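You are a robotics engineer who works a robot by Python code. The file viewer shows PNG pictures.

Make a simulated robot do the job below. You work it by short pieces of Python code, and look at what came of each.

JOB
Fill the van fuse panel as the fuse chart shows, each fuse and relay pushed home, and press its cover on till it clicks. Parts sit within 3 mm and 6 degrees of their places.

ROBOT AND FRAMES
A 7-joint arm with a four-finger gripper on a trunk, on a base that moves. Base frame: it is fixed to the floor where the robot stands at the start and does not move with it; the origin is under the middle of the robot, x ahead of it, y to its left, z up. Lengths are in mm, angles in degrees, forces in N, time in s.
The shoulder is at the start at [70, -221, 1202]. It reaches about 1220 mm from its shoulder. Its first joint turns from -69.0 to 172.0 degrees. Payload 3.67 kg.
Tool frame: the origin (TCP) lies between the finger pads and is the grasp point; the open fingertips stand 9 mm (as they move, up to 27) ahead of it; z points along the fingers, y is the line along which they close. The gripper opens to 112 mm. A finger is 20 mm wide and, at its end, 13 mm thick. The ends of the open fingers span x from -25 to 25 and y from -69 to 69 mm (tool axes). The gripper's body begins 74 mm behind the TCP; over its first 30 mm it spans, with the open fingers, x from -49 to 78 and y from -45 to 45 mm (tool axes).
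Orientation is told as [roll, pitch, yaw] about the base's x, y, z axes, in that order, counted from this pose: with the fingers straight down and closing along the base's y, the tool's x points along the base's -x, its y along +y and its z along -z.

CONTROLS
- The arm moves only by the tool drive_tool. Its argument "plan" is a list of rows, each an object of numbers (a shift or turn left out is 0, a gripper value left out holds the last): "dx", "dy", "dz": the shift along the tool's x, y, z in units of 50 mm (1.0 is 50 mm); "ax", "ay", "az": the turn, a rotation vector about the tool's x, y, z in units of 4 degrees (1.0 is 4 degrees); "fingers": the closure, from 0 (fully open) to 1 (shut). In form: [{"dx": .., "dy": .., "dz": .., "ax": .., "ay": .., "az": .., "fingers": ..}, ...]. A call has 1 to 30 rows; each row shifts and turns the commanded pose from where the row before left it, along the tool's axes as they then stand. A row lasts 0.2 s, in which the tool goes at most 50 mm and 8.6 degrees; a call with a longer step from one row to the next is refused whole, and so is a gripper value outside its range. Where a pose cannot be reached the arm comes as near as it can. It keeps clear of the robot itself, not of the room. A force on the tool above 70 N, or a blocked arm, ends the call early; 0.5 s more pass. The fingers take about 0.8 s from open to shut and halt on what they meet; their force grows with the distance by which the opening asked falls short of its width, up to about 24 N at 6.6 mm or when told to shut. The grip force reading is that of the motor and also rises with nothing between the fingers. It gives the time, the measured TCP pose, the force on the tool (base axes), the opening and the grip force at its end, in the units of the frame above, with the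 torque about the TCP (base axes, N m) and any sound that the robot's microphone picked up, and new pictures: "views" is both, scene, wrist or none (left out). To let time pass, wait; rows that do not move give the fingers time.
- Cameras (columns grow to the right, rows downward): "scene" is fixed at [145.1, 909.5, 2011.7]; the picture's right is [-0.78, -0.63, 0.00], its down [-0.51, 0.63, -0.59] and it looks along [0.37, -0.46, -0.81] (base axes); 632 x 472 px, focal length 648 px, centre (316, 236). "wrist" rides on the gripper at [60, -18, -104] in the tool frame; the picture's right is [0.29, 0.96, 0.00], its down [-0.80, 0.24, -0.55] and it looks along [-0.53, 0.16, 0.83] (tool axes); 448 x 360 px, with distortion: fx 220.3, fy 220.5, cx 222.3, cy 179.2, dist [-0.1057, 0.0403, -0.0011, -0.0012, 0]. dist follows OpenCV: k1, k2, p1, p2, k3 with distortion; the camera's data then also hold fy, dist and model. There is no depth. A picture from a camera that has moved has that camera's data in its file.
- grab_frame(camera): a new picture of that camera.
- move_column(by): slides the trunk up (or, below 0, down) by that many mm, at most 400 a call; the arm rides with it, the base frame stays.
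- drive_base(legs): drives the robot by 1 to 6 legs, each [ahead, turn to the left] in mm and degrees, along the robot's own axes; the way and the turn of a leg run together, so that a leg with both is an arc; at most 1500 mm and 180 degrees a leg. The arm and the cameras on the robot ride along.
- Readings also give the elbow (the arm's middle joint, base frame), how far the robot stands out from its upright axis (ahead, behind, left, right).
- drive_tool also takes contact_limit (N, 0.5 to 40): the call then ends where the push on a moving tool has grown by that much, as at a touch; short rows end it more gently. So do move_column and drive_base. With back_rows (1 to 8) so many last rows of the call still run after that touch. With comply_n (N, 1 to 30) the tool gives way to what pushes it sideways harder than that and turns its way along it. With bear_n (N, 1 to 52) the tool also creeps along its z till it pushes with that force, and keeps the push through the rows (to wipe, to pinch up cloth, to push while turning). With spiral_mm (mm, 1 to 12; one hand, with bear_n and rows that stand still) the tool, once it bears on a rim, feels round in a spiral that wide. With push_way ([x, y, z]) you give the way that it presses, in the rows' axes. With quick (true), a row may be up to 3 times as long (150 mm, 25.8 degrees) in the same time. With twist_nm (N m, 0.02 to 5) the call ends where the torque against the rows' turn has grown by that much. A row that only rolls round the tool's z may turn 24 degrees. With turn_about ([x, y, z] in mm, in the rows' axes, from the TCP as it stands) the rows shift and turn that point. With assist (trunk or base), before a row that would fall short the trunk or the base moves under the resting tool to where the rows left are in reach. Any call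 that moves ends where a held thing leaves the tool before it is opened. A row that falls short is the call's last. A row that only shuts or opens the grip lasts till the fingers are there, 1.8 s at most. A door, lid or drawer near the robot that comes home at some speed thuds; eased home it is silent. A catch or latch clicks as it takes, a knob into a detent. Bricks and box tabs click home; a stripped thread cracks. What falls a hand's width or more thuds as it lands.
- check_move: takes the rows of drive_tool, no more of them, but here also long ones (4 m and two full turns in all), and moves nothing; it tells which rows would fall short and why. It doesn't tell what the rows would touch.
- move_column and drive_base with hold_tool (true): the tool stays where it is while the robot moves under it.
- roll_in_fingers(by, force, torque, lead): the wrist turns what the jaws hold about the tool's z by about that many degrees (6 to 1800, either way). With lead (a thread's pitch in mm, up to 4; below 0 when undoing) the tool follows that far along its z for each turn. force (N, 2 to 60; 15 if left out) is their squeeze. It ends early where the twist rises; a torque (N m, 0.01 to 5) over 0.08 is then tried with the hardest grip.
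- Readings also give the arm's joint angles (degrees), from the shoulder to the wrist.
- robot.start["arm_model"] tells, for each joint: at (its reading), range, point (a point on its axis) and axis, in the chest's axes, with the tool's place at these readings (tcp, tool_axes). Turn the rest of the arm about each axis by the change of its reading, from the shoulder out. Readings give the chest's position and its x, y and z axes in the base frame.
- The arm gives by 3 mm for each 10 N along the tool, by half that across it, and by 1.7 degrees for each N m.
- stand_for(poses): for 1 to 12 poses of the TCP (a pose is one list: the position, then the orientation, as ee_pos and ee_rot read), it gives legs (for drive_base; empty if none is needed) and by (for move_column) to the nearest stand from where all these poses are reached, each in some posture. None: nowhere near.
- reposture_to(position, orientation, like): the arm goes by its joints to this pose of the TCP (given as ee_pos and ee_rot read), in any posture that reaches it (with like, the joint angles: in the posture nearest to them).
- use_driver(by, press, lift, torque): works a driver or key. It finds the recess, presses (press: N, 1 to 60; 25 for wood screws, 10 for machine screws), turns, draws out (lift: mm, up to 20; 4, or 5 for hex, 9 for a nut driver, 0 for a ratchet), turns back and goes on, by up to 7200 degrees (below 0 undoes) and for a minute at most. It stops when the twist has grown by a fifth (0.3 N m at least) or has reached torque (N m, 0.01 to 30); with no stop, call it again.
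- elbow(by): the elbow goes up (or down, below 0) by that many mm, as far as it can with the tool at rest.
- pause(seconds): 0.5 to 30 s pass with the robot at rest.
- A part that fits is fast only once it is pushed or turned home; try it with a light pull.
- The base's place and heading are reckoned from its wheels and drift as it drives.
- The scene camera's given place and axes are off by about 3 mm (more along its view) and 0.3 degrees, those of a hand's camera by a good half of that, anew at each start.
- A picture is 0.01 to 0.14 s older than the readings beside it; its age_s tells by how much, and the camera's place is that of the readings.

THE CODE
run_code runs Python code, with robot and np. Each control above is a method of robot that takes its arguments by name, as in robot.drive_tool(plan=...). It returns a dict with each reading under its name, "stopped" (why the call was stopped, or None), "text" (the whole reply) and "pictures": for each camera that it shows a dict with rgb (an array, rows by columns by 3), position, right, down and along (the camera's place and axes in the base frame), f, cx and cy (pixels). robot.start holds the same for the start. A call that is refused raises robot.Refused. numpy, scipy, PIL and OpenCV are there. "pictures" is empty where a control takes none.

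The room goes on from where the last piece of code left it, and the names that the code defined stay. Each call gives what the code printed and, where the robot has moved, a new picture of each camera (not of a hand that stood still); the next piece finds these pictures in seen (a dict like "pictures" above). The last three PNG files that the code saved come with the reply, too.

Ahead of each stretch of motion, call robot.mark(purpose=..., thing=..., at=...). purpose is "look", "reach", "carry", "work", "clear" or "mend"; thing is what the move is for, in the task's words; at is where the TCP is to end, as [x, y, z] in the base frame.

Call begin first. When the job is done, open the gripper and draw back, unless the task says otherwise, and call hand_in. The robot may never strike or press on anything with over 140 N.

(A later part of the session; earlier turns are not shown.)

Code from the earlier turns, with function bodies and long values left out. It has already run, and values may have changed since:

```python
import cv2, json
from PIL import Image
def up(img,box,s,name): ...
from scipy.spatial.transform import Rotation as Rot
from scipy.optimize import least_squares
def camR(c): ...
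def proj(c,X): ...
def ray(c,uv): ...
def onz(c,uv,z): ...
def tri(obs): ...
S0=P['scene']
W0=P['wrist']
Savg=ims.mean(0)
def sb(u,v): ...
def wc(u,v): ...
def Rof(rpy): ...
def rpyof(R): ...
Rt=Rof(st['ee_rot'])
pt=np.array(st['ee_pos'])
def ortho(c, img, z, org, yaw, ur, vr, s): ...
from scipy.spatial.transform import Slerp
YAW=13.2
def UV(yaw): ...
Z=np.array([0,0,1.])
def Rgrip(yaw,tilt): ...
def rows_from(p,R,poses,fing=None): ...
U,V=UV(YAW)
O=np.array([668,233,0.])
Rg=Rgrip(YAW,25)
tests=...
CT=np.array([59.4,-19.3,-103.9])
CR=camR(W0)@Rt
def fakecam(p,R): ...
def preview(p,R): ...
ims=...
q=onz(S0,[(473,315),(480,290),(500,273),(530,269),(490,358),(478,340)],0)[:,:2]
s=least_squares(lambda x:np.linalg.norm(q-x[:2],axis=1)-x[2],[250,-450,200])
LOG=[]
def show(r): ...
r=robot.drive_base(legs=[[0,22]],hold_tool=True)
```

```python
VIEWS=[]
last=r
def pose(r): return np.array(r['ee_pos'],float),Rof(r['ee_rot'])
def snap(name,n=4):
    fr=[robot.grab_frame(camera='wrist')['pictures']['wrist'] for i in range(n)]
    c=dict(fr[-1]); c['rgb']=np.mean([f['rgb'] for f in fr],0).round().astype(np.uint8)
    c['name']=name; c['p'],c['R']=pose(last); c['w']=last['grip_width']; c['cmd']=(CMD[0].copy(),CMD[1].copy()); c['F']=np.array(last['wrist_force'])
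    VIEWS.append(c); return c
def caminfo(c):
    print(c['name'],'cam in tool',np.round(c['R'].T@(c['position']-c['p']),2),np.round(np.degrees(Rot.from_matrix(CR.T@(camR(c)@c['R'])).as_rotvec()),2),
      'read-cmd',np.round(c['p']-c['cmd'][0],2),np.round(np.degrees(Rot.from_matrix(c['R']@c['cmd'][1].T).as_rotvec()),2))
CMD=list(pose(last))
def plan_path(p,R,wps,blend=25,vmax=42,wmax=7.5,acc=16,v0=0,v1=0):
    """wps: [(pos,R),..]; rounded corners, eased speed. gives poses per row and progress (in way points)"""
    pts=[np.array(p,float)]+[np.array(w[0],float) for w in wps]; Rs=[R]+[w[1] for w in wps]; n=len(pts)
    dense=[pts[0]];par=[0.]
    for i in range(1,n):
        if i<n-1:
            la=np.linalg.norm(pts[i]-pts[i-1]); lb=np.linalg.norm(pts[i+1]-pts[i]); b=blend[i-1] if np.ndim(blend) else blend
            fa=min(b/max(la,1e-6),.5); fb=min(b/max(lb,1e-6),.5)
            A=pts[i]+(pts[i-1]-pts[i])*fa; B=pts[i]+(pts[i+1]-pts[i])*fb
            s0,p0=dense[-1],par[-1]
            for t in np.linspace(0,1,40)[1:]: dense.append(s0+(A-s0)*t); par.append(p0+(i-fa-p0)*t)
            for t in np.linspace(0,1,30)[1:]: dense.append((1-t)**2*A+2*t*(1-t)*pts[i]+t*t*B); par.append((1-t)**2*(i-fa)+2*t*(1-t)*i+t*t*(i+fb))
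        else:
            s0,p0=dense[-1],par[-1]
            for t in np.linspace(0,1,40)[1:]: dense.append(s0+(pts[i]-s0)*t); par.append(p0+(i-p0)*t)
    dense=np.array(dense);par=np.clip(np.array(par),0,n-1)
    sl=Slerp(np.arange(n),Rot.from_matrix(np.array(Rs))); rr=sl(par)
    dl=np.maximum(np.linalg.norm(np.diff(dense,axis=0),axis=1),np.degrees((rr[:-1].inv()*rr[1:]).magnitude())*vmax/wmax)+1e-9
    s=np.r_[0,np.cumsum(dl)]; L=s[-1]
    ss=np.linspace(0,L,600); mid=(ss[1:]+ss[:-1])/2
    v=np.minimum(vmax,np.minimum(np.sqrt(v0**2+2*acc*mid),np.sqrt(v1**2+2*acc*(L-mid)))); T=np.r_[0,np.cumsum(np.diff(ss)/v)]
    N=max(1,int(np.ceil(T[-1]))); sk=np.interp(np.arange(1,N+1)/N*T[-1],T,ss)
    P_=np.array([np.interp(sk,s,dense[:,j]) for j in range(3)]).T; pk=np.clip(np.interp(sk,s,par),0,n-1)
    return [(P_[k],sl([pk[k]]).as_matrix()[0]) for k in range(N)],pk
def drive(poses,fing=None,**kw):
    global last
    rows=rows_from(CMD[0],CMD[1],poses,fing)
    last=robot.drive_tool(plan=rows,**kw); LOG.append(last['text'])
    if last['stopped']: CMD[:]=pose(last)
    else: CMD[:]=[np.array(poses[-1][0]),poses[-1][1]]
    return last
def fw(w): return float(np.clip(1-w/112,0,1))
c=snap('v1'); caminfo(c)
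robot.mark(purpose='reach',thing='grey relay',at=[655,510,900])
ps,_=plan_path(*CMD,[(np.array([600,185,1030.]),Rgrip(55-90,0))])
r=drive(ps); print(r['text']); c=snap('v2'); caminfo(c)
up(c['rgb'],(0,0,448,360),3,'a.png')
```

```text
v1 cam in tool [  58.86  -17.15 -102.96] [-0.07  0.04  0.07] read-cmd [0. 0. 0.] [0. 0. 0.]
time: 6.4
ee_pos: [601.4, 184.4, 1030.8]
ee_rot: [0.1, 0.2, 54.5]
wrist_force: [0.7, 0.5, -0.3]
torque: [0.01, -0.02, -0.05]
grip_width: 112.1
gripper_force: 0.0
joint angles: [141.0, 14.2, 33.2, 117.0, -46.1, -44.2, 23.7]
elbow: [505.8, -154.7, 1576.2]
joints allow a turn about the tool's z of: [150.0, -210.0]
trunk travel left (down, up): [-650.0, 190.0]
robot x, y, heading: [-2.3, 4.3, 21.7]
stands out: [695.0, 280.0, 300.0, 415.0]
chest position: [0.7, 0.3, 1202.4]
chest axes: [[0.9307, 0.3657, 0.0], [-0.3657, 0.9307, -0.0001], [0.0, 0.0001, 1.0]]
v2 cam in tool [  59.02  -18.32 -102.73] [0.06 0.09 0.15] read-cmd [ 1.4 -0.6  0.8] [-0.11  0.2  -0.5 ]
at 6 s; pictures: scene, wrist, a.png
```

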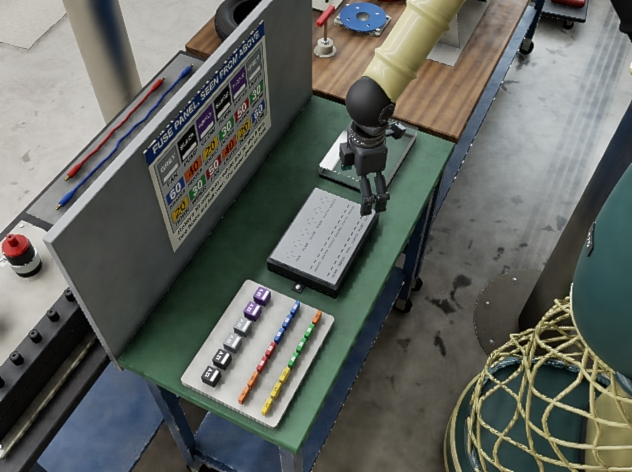

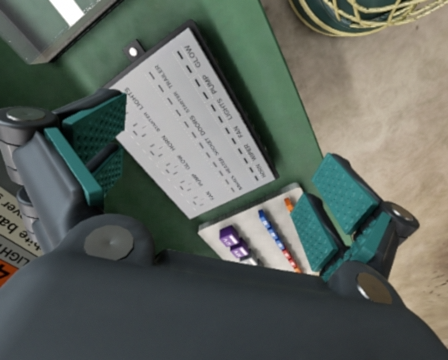

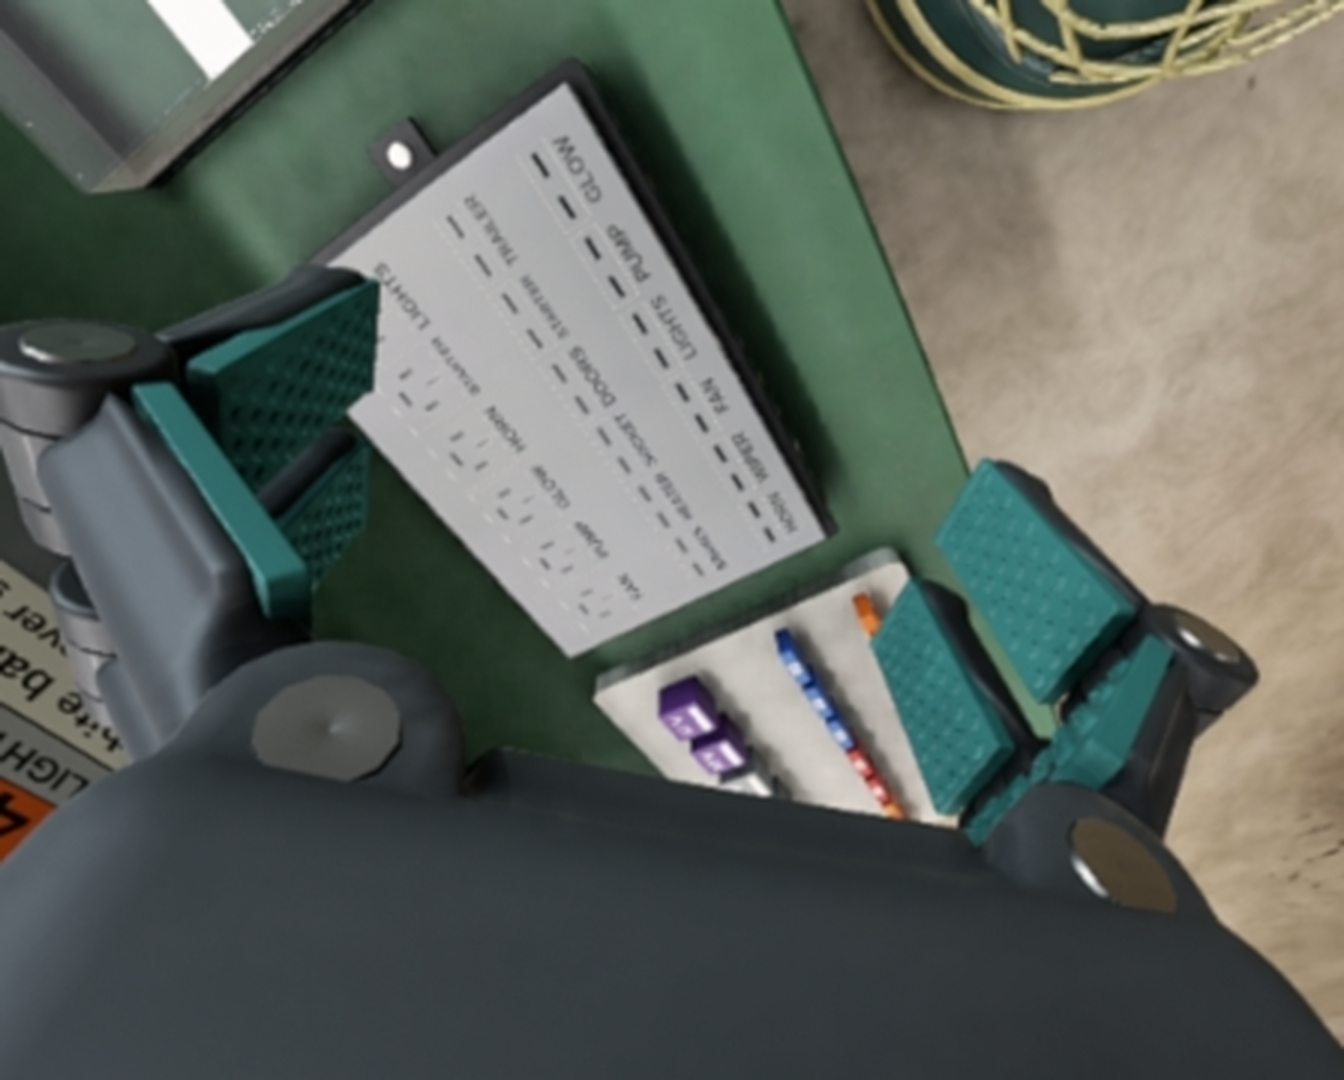

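```python
ps,_=plan_path(*CMD,[(np.array([655,225,955.]),Rgrip(YAW,0))])
r=drive(ps); show(r); print(r['elbow'],r['joint angles']); c=snap('v3'); caminfo(c)
up(c['rgb'],(0,0,448,360),3,'a.png')
Image.fromarray(ortho(c,c['rgb'],855,(668,233),13.2,(-130,130),(-100,100),5)).save('b.png')
```

```text
{'stopped': None, 'time': 8.7, 'ee_pos': [656.6, 223.5, 952.8], 'ee_rot': [0.3, 0.2, 103.2], 'wrist_force': [-0.4, -0.6, -0.4], 'torque': [0.0, -0.01, -0.04], 'grip_width': 112.1, 'gripper_force': 0.0}
[588.6, -147.9, 1472.7] [125.9, 17.0, 40.1, 107.4, -59.5, -49.5, -18.7]
v3 cam in tool [  58.99  -16.82 -105.78] [-0.09 -0.03 -0.09] read-cmd [ 1.6 -1.5 -2.2] [-0.26  0.25 -0.  ]
at 9 s; pictures: scene, wrist, a.png, b.png
```

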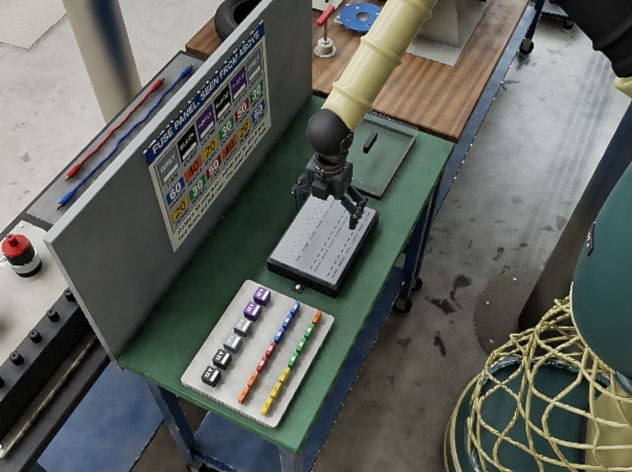

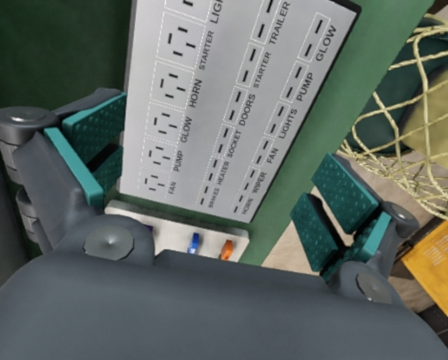

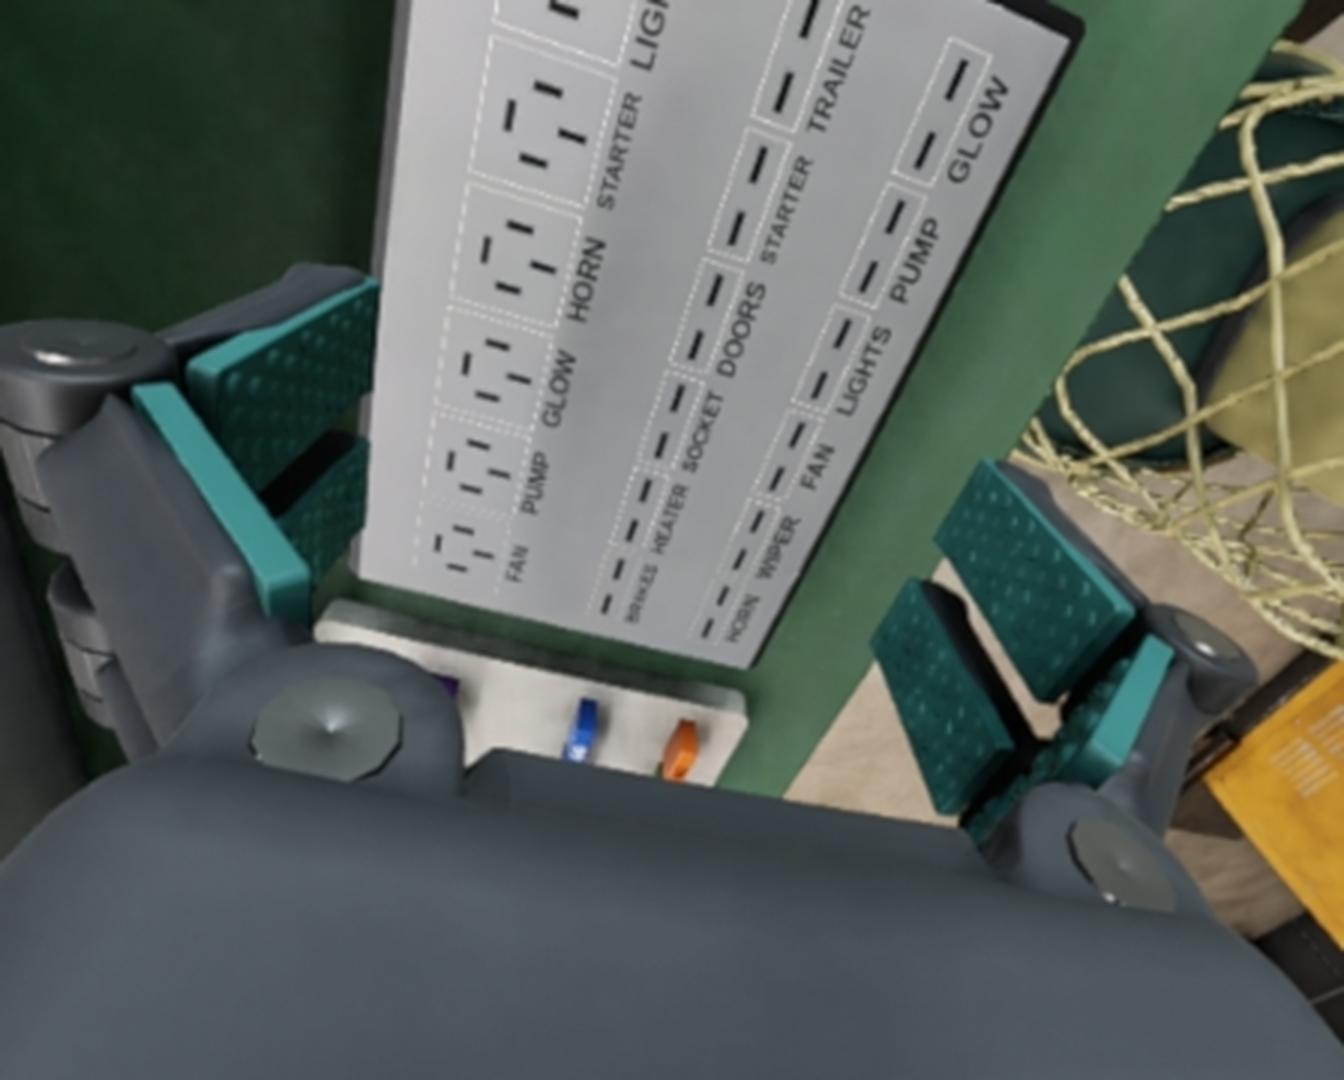

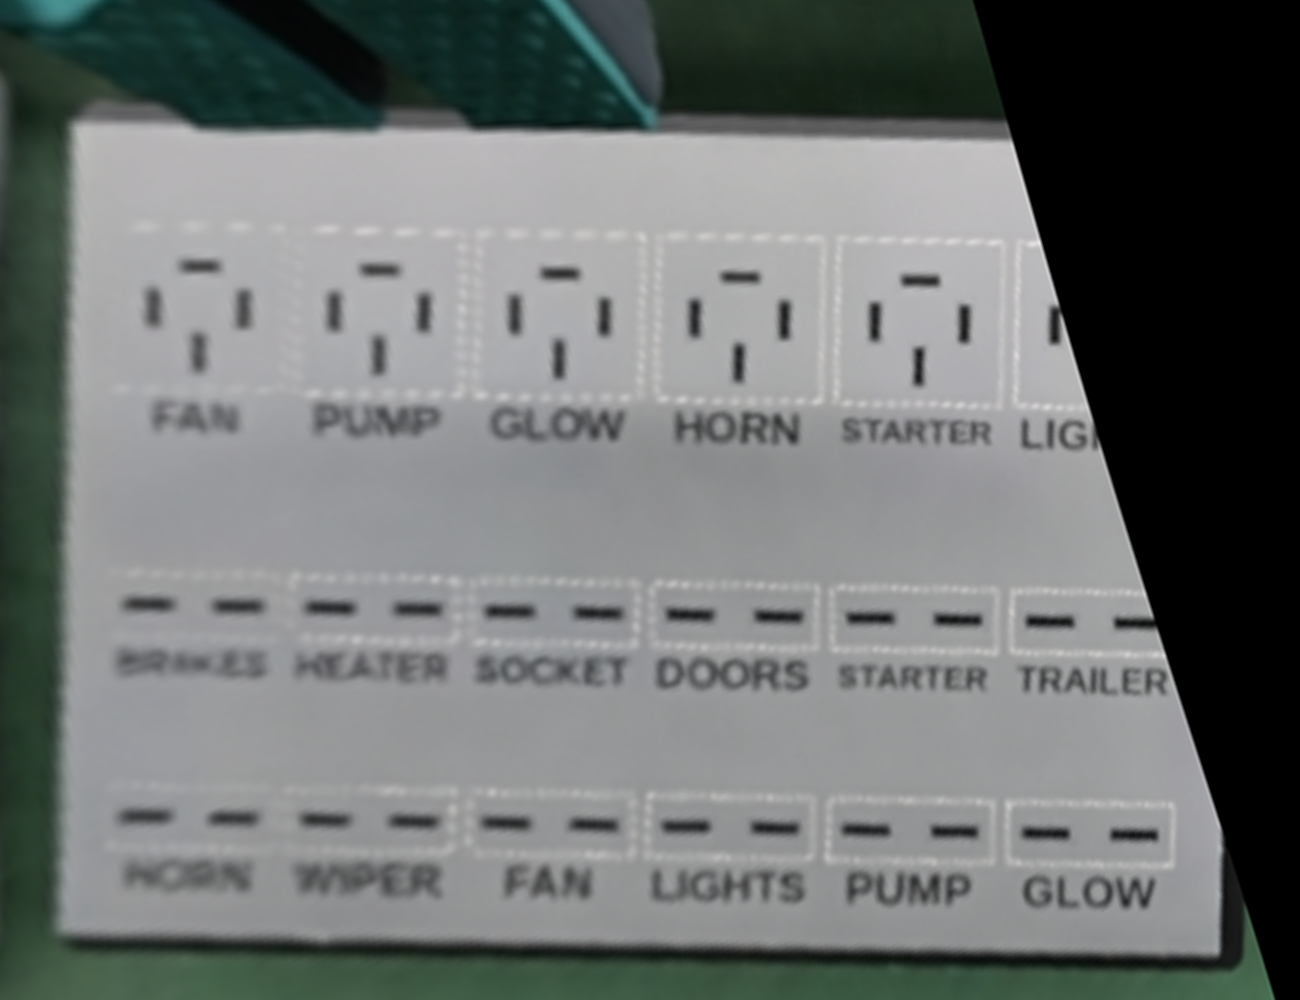

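```python
YAW=12.1; U,V=UV(YAW)
ps,_=plan_path(*CMD,[(O+U*105+V*5+Z*945,Rgrip(YAW,12))])
r=drive(ps,fing=[fw(40)]*len(ps)); show(r); print(r['elbow'],r['joint angles']); c=snap('v4'); caminfo(c)
up(c['rgb'],(0,0,448,360),3,'a.png')
```

```text
{'stopped': None, 'time': 10.3, 'ee_pos': [651.6, 335.2, 943.2], 'ee_rot': [-0.1, -11.8, 101.9], 'wrist_force': [0.0, 0.0, 0.0], 'torque': [-0.01, 0.02, -0.05], 'grip_width': 40.0, 'gripper_force': 0.1}
[609.5, -101.8, 1432.0] [119.4, 13.6, 46.3, 100.1, -57.6, -42.2, -17.7]
v4 cam in tool [  58.7   -19.18 -103.36] [ 0.18 -0.04  0.05] read-cmd [ 0.72 -1.52 -1.8 ] [-0.18 -0.14 -0.22]
at 10 s; pictures: scene, wrist, a.png
```

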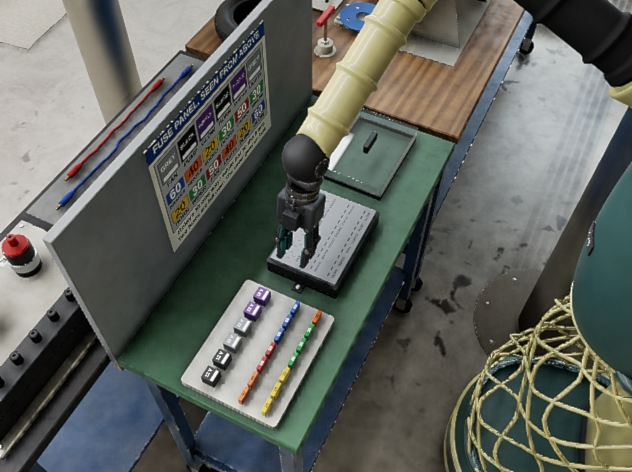

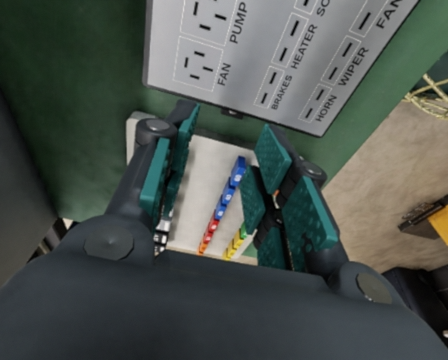

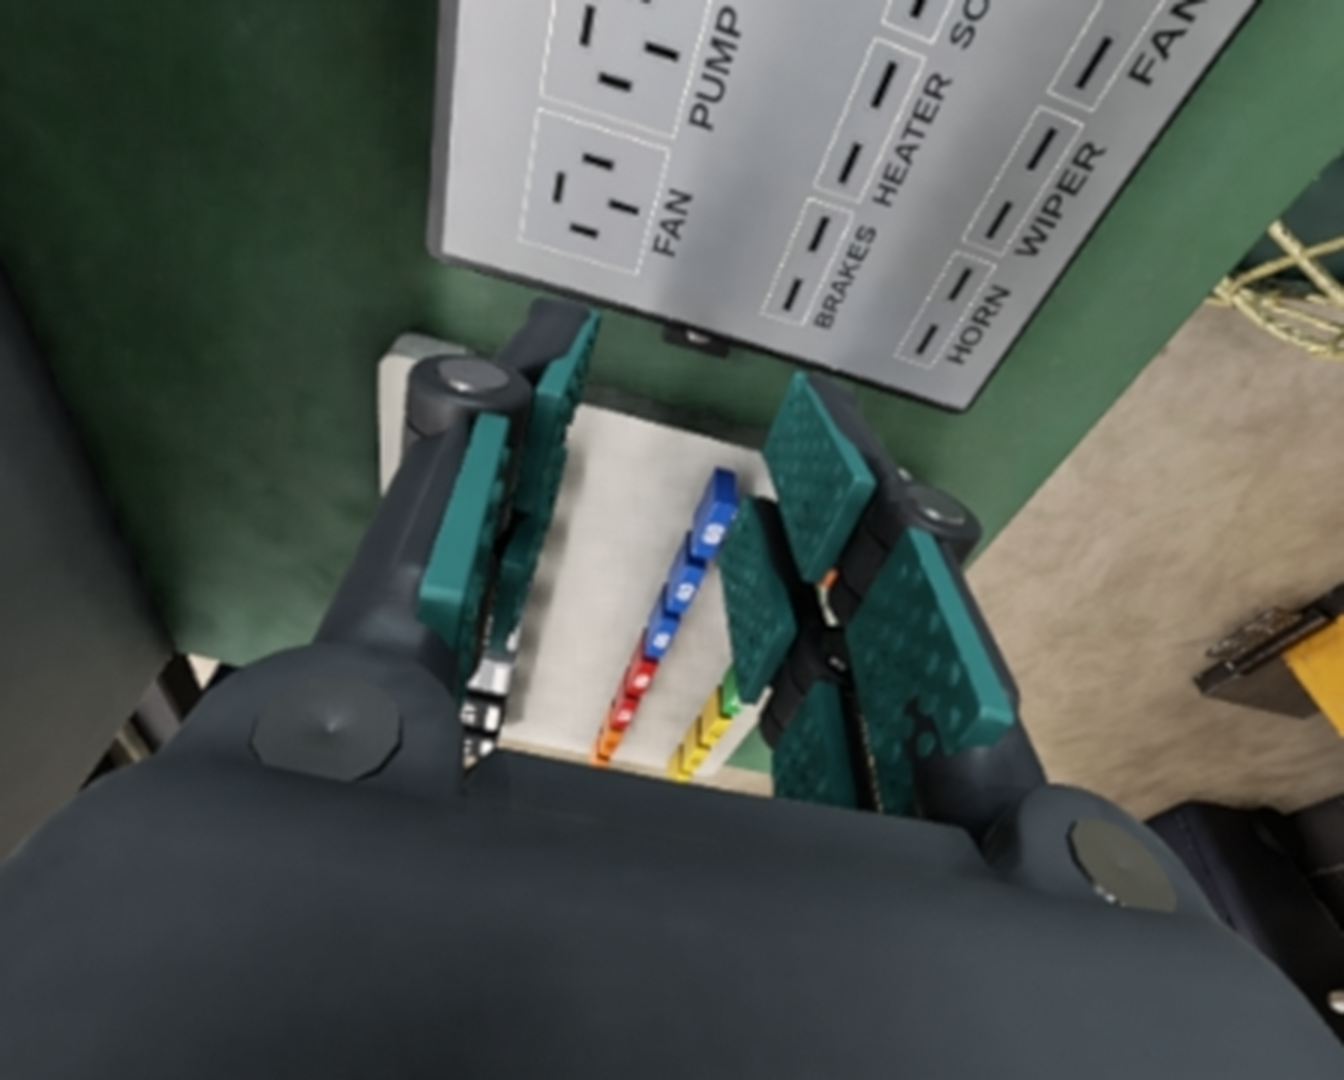

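```python
from scipy import ndimage as ndi
def slots_model(g):
    pitch,vr,vm,vf,df,dr=g; L=[]
    for i in range(6):
        u=(2.5-i)*pitch
        L+=[(u,vr+dr,0),(u+dr,vr,1),(u-dr,vr,1),(u,vr-dr,1),(u+df,vm,0),(u-df,vm,0),(u+df,vf,0),(u-df,vf,0)]
    return np.array(L)
def pan2w(pp,uv,h=0):
    U,V=UV(pp[3]); uv=np.atleast_2d(uv); return np.array(pp[:3])+uv[:,:1]*U+uv[:,1:2]*V+h*Z
def corr(c,m):
    # m: shift (camera axes, mm) and rotation vector (camera axes, deg)
    d=dict(c); M=camR(c); d['position']=c['position']+M.T@m[:3]
    M2=Rot.from_rotvec(np.radians(m[3:6])).as_matrix().T@M; d['right'],d['down'],d['along']=M2; return d
def detect(c,img,pp,g,rad=3.2):
    sl=slots_model(g); G=img.astype(np.float32).mean(2); out={}
    sat=img.astype(np.float32).max(2)-img.astype(np.float32).min(2)
    for k,(u,v,o) in enumerate(sl):
        cen=np.array([u,v]); ok=True
        for it in range(4):
            a=np.arange(-6.6,6.61,.2); b=np.arange(-rad,rad+.01,.2)
            if k%8<4: a=np.arange(-5.4,5.41,.2)
            A,B=np.meshgrid(a,b); du,dv=(A,B) if o==0 else (B,A)
            X=pan2w(pp,np.c_[(cen[0]+du).ravel(),(cen[1]+dv).ravel()])
            if np.min((X-c['position'])@c['along'])<20: ok=False;break
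            m=proj(c,X)
            if m[:,0].min()<2 or m[:,1].min()<2 or m[:,0].max()>img.shape[1]-3 or m[:,1].max()>img.shape[0]-3: ok=False;break
            val=ndi.map_coordinates(G,[m[:,1],m[:,0]],order=3,prefilter=False).reshape(A.shape)
            sv=ndi.map_coordinates(sat,[m[:,1],m[:,0]],order=1)
            edge=np.r_[val[0],val[-1]]; bg=np.median(edge)
            if bg<95 or edge.min()<bg*.8 or sv.max()>32 or val.min()>bg*.88: ok=False;break
            w=np.clip(bg-val-.25*(bg-val.min()),0,None)
            cen=cen+np.array([(w*du).sum(),(w*dv).sum()])/w.sum()
        if ok and np.linalg.norm(cen-[u,v])<4: out[k]=proj(c,pan2w(pp,cen))[0]
    return out
g=np.array([36.1,38.,-21,-63.5,8.9,9.]); 
U0,V0=UV(13.2); pp=np.r_[(np.array([668,233,0])+U0*0.2+V0*-1.7)[:2],855,12.1]
def pnp(c,det,pp,g):
    sl=slots_model(g); ks=list(det); uv=np.array([det[k] for k in ks]); X=pan2w(pp,sl[ks,:2])
    s=least_squares(lambda m:(proj(corr(c,m),X)-uv).ravel(),np.zeros(6),loss='soft_l1',f_scale=.2); return s.x,np.sqrt(np.mean(s.fun**2))
ims=[]
for c in VIEWS:
    cc=c
    for it in range(3):
        det=detect(cc,c['rgb'],pp,g)
        if len(det)<6: break
        m,e=pnp(c,det,pp,g); cc=corr(c,m)
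    c['det']=det; print(c['name'],len(det),np.round(m,2),e)
    im=cv2.resize(c['rgb'],None,fx=2,fy=2,interpolation=cv2.INTER_CUBIC)
    for k,uv in det.items(): cv2.circle(im,tuple(int(round(t)) for t in (uv+.5)*2-.5),2,(255,0,0),-1)
    ims.append(im[:480])
Image.fromarray(np.vstack([np.hstack(ims[:2]),np.hstack(ims[2:])])).save('a.png')
```

```text
v1 23 [63.89 28.07 -1.45  3.09 -7.73 -0.33] 0.670350091510575
v2 0 [63.89 28.07 -1.45  3.09 -7.73 -0.33] 0.670350091510575
v3 43 [ 0.02 -0.57 -0.57 -0.04  0.03  0.02] 0.200606150461715
v4 0 [ 0.02 -0.57 -0.57 -0.04  0.03  0.02] 0.200606150461715
at 10 s; pictures: a.png
```

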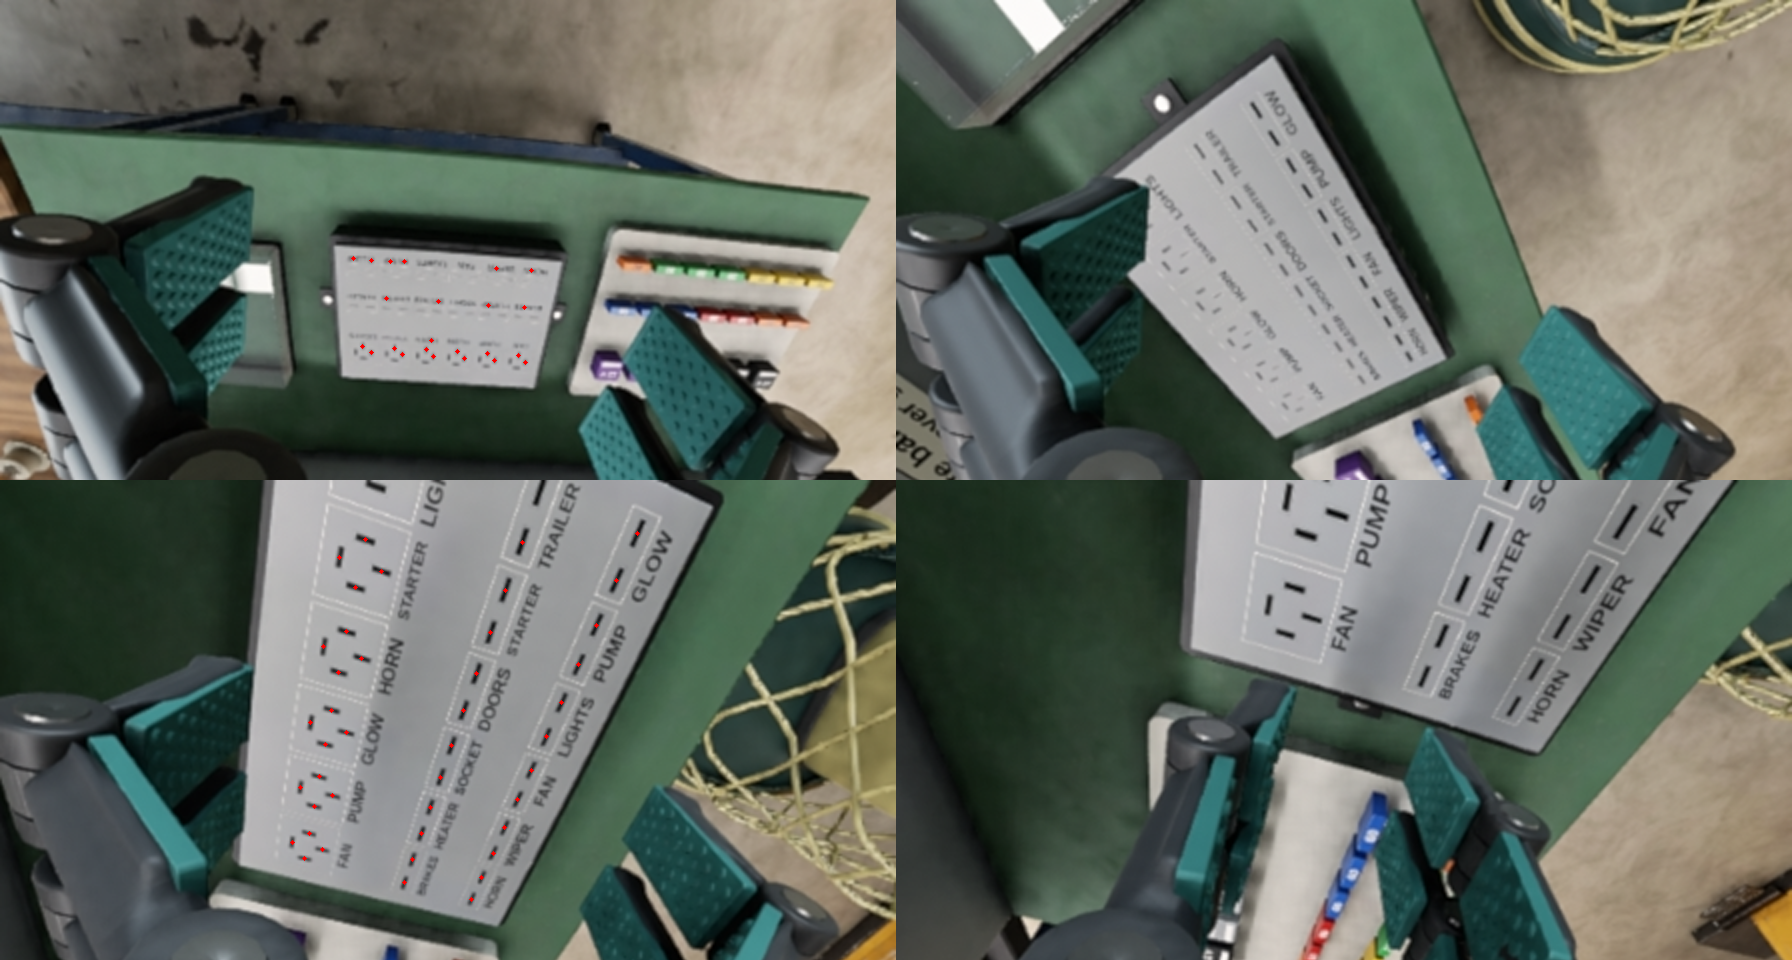

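```python
g=np.array([36.1,44.1,-15,-57.5,8.9,9.]); pp=np.r_[(np.array([668,233,0])+U0*0.8+V0*-7.7)[:2],855,12.1]
hu,hv=116.3,81.4
sl=slots_model(g)
seeds={'v1':[((-hu,hv),(512,571)),((hu,hv),(801,585)),((hu,-hv),(840,393)),((-hu,-hv),(498,372))],
'v2':[((-hu,-hv),(565,82)),((hu,-hv),(826,535)),((hu,hv),(571,657)),((-hu,hv),(291,296))][:3]+[(sl[47,:2],(541,166))],
'v3':[((hu,hv),(359,576)),((hu,-hv),(750,667)),((-hu,-hv),(1070,37)),(sl[32,:2],(510,115))],
'v4':[((hu,hv),(442,253)),((hu,-hv),(964,408)),(sl[8,:2],(587,24)),(sl[22,:2],(1095,63))]}
ims=[]
for c in VIEWS:
    sd=seeds[c['name']]; X=pan2w(pp,np.array([s[0] for s in sd])); uv=np.array([s[1] for s in sd])/3-.5
    s=least_squares(lambda m:np.r_[(proj(corr(c,m),X)-uv).ravel(),m[:3]*.03,m[3:]*.3],np.zeros(6)); print(np.round(s.x,2),np.round(s.fun[:8],1))
    cc=corr(c,s.x)
    for it in range(3):
        det=detect(cc,c['rgb'],pp,g)
        if len(det)<6: break
        m,e=pnp(c,det,pp,g)
        if c['name']!='v1': cc=corr(c,m)
    c['det']=det; print(c['name'],len(det),np.round(m,2),e)
    im=cv2.resize(c['rgb'],None,fx=2,fy=2,interpolation=cv2.INTER_CUBIC)
    for k,uv in det.items(): cv2.circle(im,tuple(int(round(t)) for t in (uv+.5)*2-.5),2,(255,0,0),-1)
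    ims.append(im[:480])
Image.fromarray(np.vstack([np.hstack(ims[:2]),np.hstack(ims[2:])])).save('a.png')
```

```text
[  7.14   2.98 -17.     1.23  -0.12   0.85] [ 0.  -0.  -0.2 -0.1  0.2  0.  -0.1  0.1]
v1 18 [  8.81 -17.45 -20.32  -1.33  -0.41   0.18] 0.06853850045732499
[ 1.02 -3.03 -8.38 -0.4   0.84  0.87] [ 0.2  0.3 -0.1  0.2  0.2 -0.  -0.2 -0.4]
v2 37 [ 4.28 -0.71 -8.15  0.11  0.43  0.31] 0.14904841746120495
[-0.86  0.49 -0.67 -0.08  0.02  0.28] [ 0.7  0.3 -0.5  0.1 -0.   0.1 -0.1 -0.5]
v3 43 [-0.17 -0.08 -0.37 -0.02  0.04  0.03] 0.1856369369481546
[-2.31  2.91  3.27 -0.34  0.32  0.39] [-0.1 -0.1  0.2 -0.  -0.   0.1 -0.   0. ]
v4 15 [-0.18  3.    3.04 -0.32 -0.13  0.11] 0.2013876817042768
at 10 s; pictures: a.png
```

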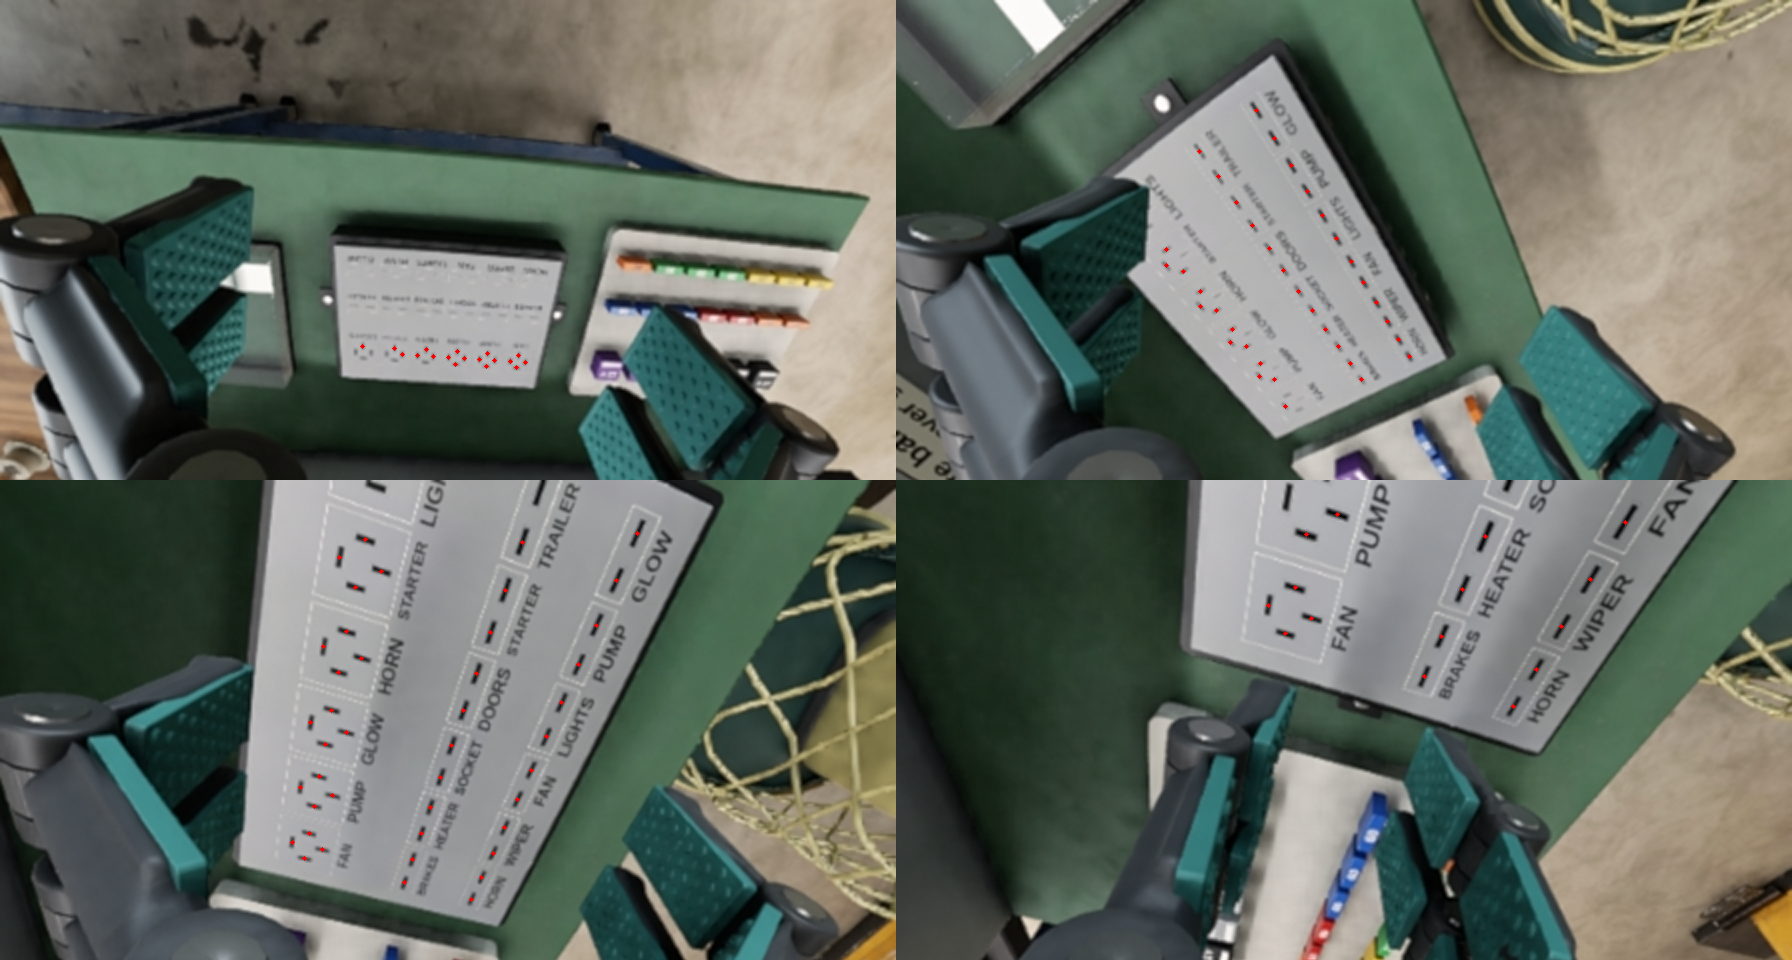

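```python
def bundle(views,pp,g,m0,sig_p=.15,sig_r=.02,verbose=True,extra=None):
    n=len(views)
    def unpack(x): return x[:4],np.r_[x[4],g[1],x[5:9]],x[9:15],x[15:].reshape(n,6)
    def res(x,parts=False):
        p_,g_,m,e=unpack(x); sl=slots_model(g_); out=[]
        for c,ee in zip(views,e):
            ks=list(c['det']); uv=np.array([c['det'][k] for k in ks])
            out.append((proj(corr(c,m+ee),pan2w(p_,sl[ks,:2]))-uv).ravel()/.2)
        if parts: return out
        out+= [m[:3]/2,m[3:]/.2,(e[:,:3]/sig_p).ravel(),(e[:,3:]/sig_r).ravel()]
        if extra: out.append(extra(p_,g_,m))
        return np.concatenate(out)
    s=least_squares(res,np.r_[pp,g[0],g[2:],m0,np.zeros(6*n)],loss='soft_l1',f_scale=1.5)
    sd=np.sqrt(np.diag(np.linalg.inv(s.jac.T@s.jac)))
    p_,g_,m,e=unpack(s.x)
    if verbose:
        print('panel',np.round(p_,2),np.round(sd[:4],2)); print('g',np.round(g_,2)); print('mount',np.round(m,2),np.round(sd[9:15],2),'cost',round(s.cost,1))
        for c,ee,o in zip(views,e,res(s.x,True)): print(c['name'],np.round(ee,2),round(.2*np.sqrt(np.mean(o**2)),3))
    return p_,g_,m,e
for sp,sr in((.05,.01),(.3,.05),(.8,.1)):
    p_,g_,m,e=bundle(VIEWS,pp,g,np.zeros(6),sp,sr)
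```

```text
panel [659.31 225.95 868.68  11.04] [0.4  0.22 1.7  0.07]
g [ 33.92  44.1  -11.65 -51.58   8.32   8.28]
mount [ 1.09  0.22 -2.83  0.07 -0.29  1.1 ] [0.44 1.08 0.9  0.07 0.06 0.07] cost 91.2
v1 [-0.03  0.01  0.   -0.   -0.01  0.  ] 0.095
v2 [ 0.17  0.02 -0.01 -0.    0.03  0.  ] 0.133
v3 [-0.07 -0.14  0.1   0.01 -0.01 -0.01] 0.161
v4 [ 0.01  0.05 -0.09 -0.    0.    0.  ] 0.326
panel [660.39 227.31 864.85  11.8 ] [0.75 0.72 2.26 0.23]
g [ 34.07  44.1  -11.99 -52.14   8.36   8.31]
mount [ 0.41 -0.71 -0.5   0.08 -0.05  0.41] [0.75 1.35 1.53 0.08 0.13 0.2 ] cost 47.3
v1 [ 0.02  0.04  0.02 -0.01  0.    0.01] 0.081
v2 [ 0.14 -0.02 -0.16  0.    0.03  0.01] 0.121
v3 [-0.82 -0.54  0.66  0.03 -0.02 -0.08] 0.122
v4 [ 0.31  0.44 -0.31 -0.02 -0.01  0.07] 0.149
panel [660.69 227.87 864.77  12.11] [1.19 0.97 2.53 0.21]
g [ 34.09  44.1  -12.03 -52.2    8.37   8.32]
mount [-0.04 -0.41 -0.27  0.07  0.07  0.15] [1.03 1.5  1.67 0.09 0.13 0.18] cost 37.7
v1 [ 0.11  0.01  0.04 -0.    0.01  0.03] 0.079
v2 [ 0.05 -0.05 -0.3   0.01  0.05  0.01] 0.121
v3 [-1.07 -0.62  0.6   0.04 -0.   -0.09] 0.122
v4 [ 0.75  0.6  -0.34 -0.03 -0.04  0.08] 0.135
at 10 s; pictures: none, as the robot has not moved
```

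```python
def zoom(img,box,s,grid=10,pts=(),lines=(),gamma=1.0):
    x0,y0,x1,y1=box
    src=(255*(img/255.)**gamma).astype(np.uint8)
    M=np.array([[1/s,0,x0],[0,1/s,y0]])
    im=cv2.warpAffine(src,M,((x1-x0)*s,(y1-y0)*s),flags=cv2.INTER_CUBIC|cv2.WARP_INVERSE_MAP)
    if grid:
        for x in range(-(-x0//grid)*grid,x1,grid):
            cv2.line(im,((x-x0)*s,0),((x-x0)*s,8),(255,255,0),1); cv2.putText(im,str(x),((x-x0)*s+2,20),0,.4,(255,255,0),1)
        for y in range(-(-y0//grid)*grid,y1,grid):
            cv2.line(im,(0,(y-y0)*s),(8,(y-y0)*s),(255,255,0),1); cv2.putText(im,str(y),(10,(y-y0)*s+4),0,.4,(255,255,0),1)
    f=lambda p:(int(round((p[0]-x0)*s*16)),int(round((p[1]-y0)*s*16)))
    for p in pts: cv2.circle(im,f(p),40,(255,0,0),-1,cv2.LINE_AA,4)
    for L in lines:
        col=L[2] if len(L)>2 else (255,0,255)
        cv2.line(im,f(L[0]),f(L[1]),col,1,cv2.LINE_AA,4)
    return im
Image.fromarray(np.hstack([zoom(VIEWS[1]['rgb'],(70,80,140,220),8,gamma=.7),zoom(VIEWS[1]['rgb'],(280,140,390,280),8,gamma=.7)])).save('a.png')
Image.fromarray(zoom(VIEWS[3]['rgb'],(150,90,310,240),8,gamma=.7)).save('b.png')
```

```text
at 10 s; pictures: a.png, b.png
```

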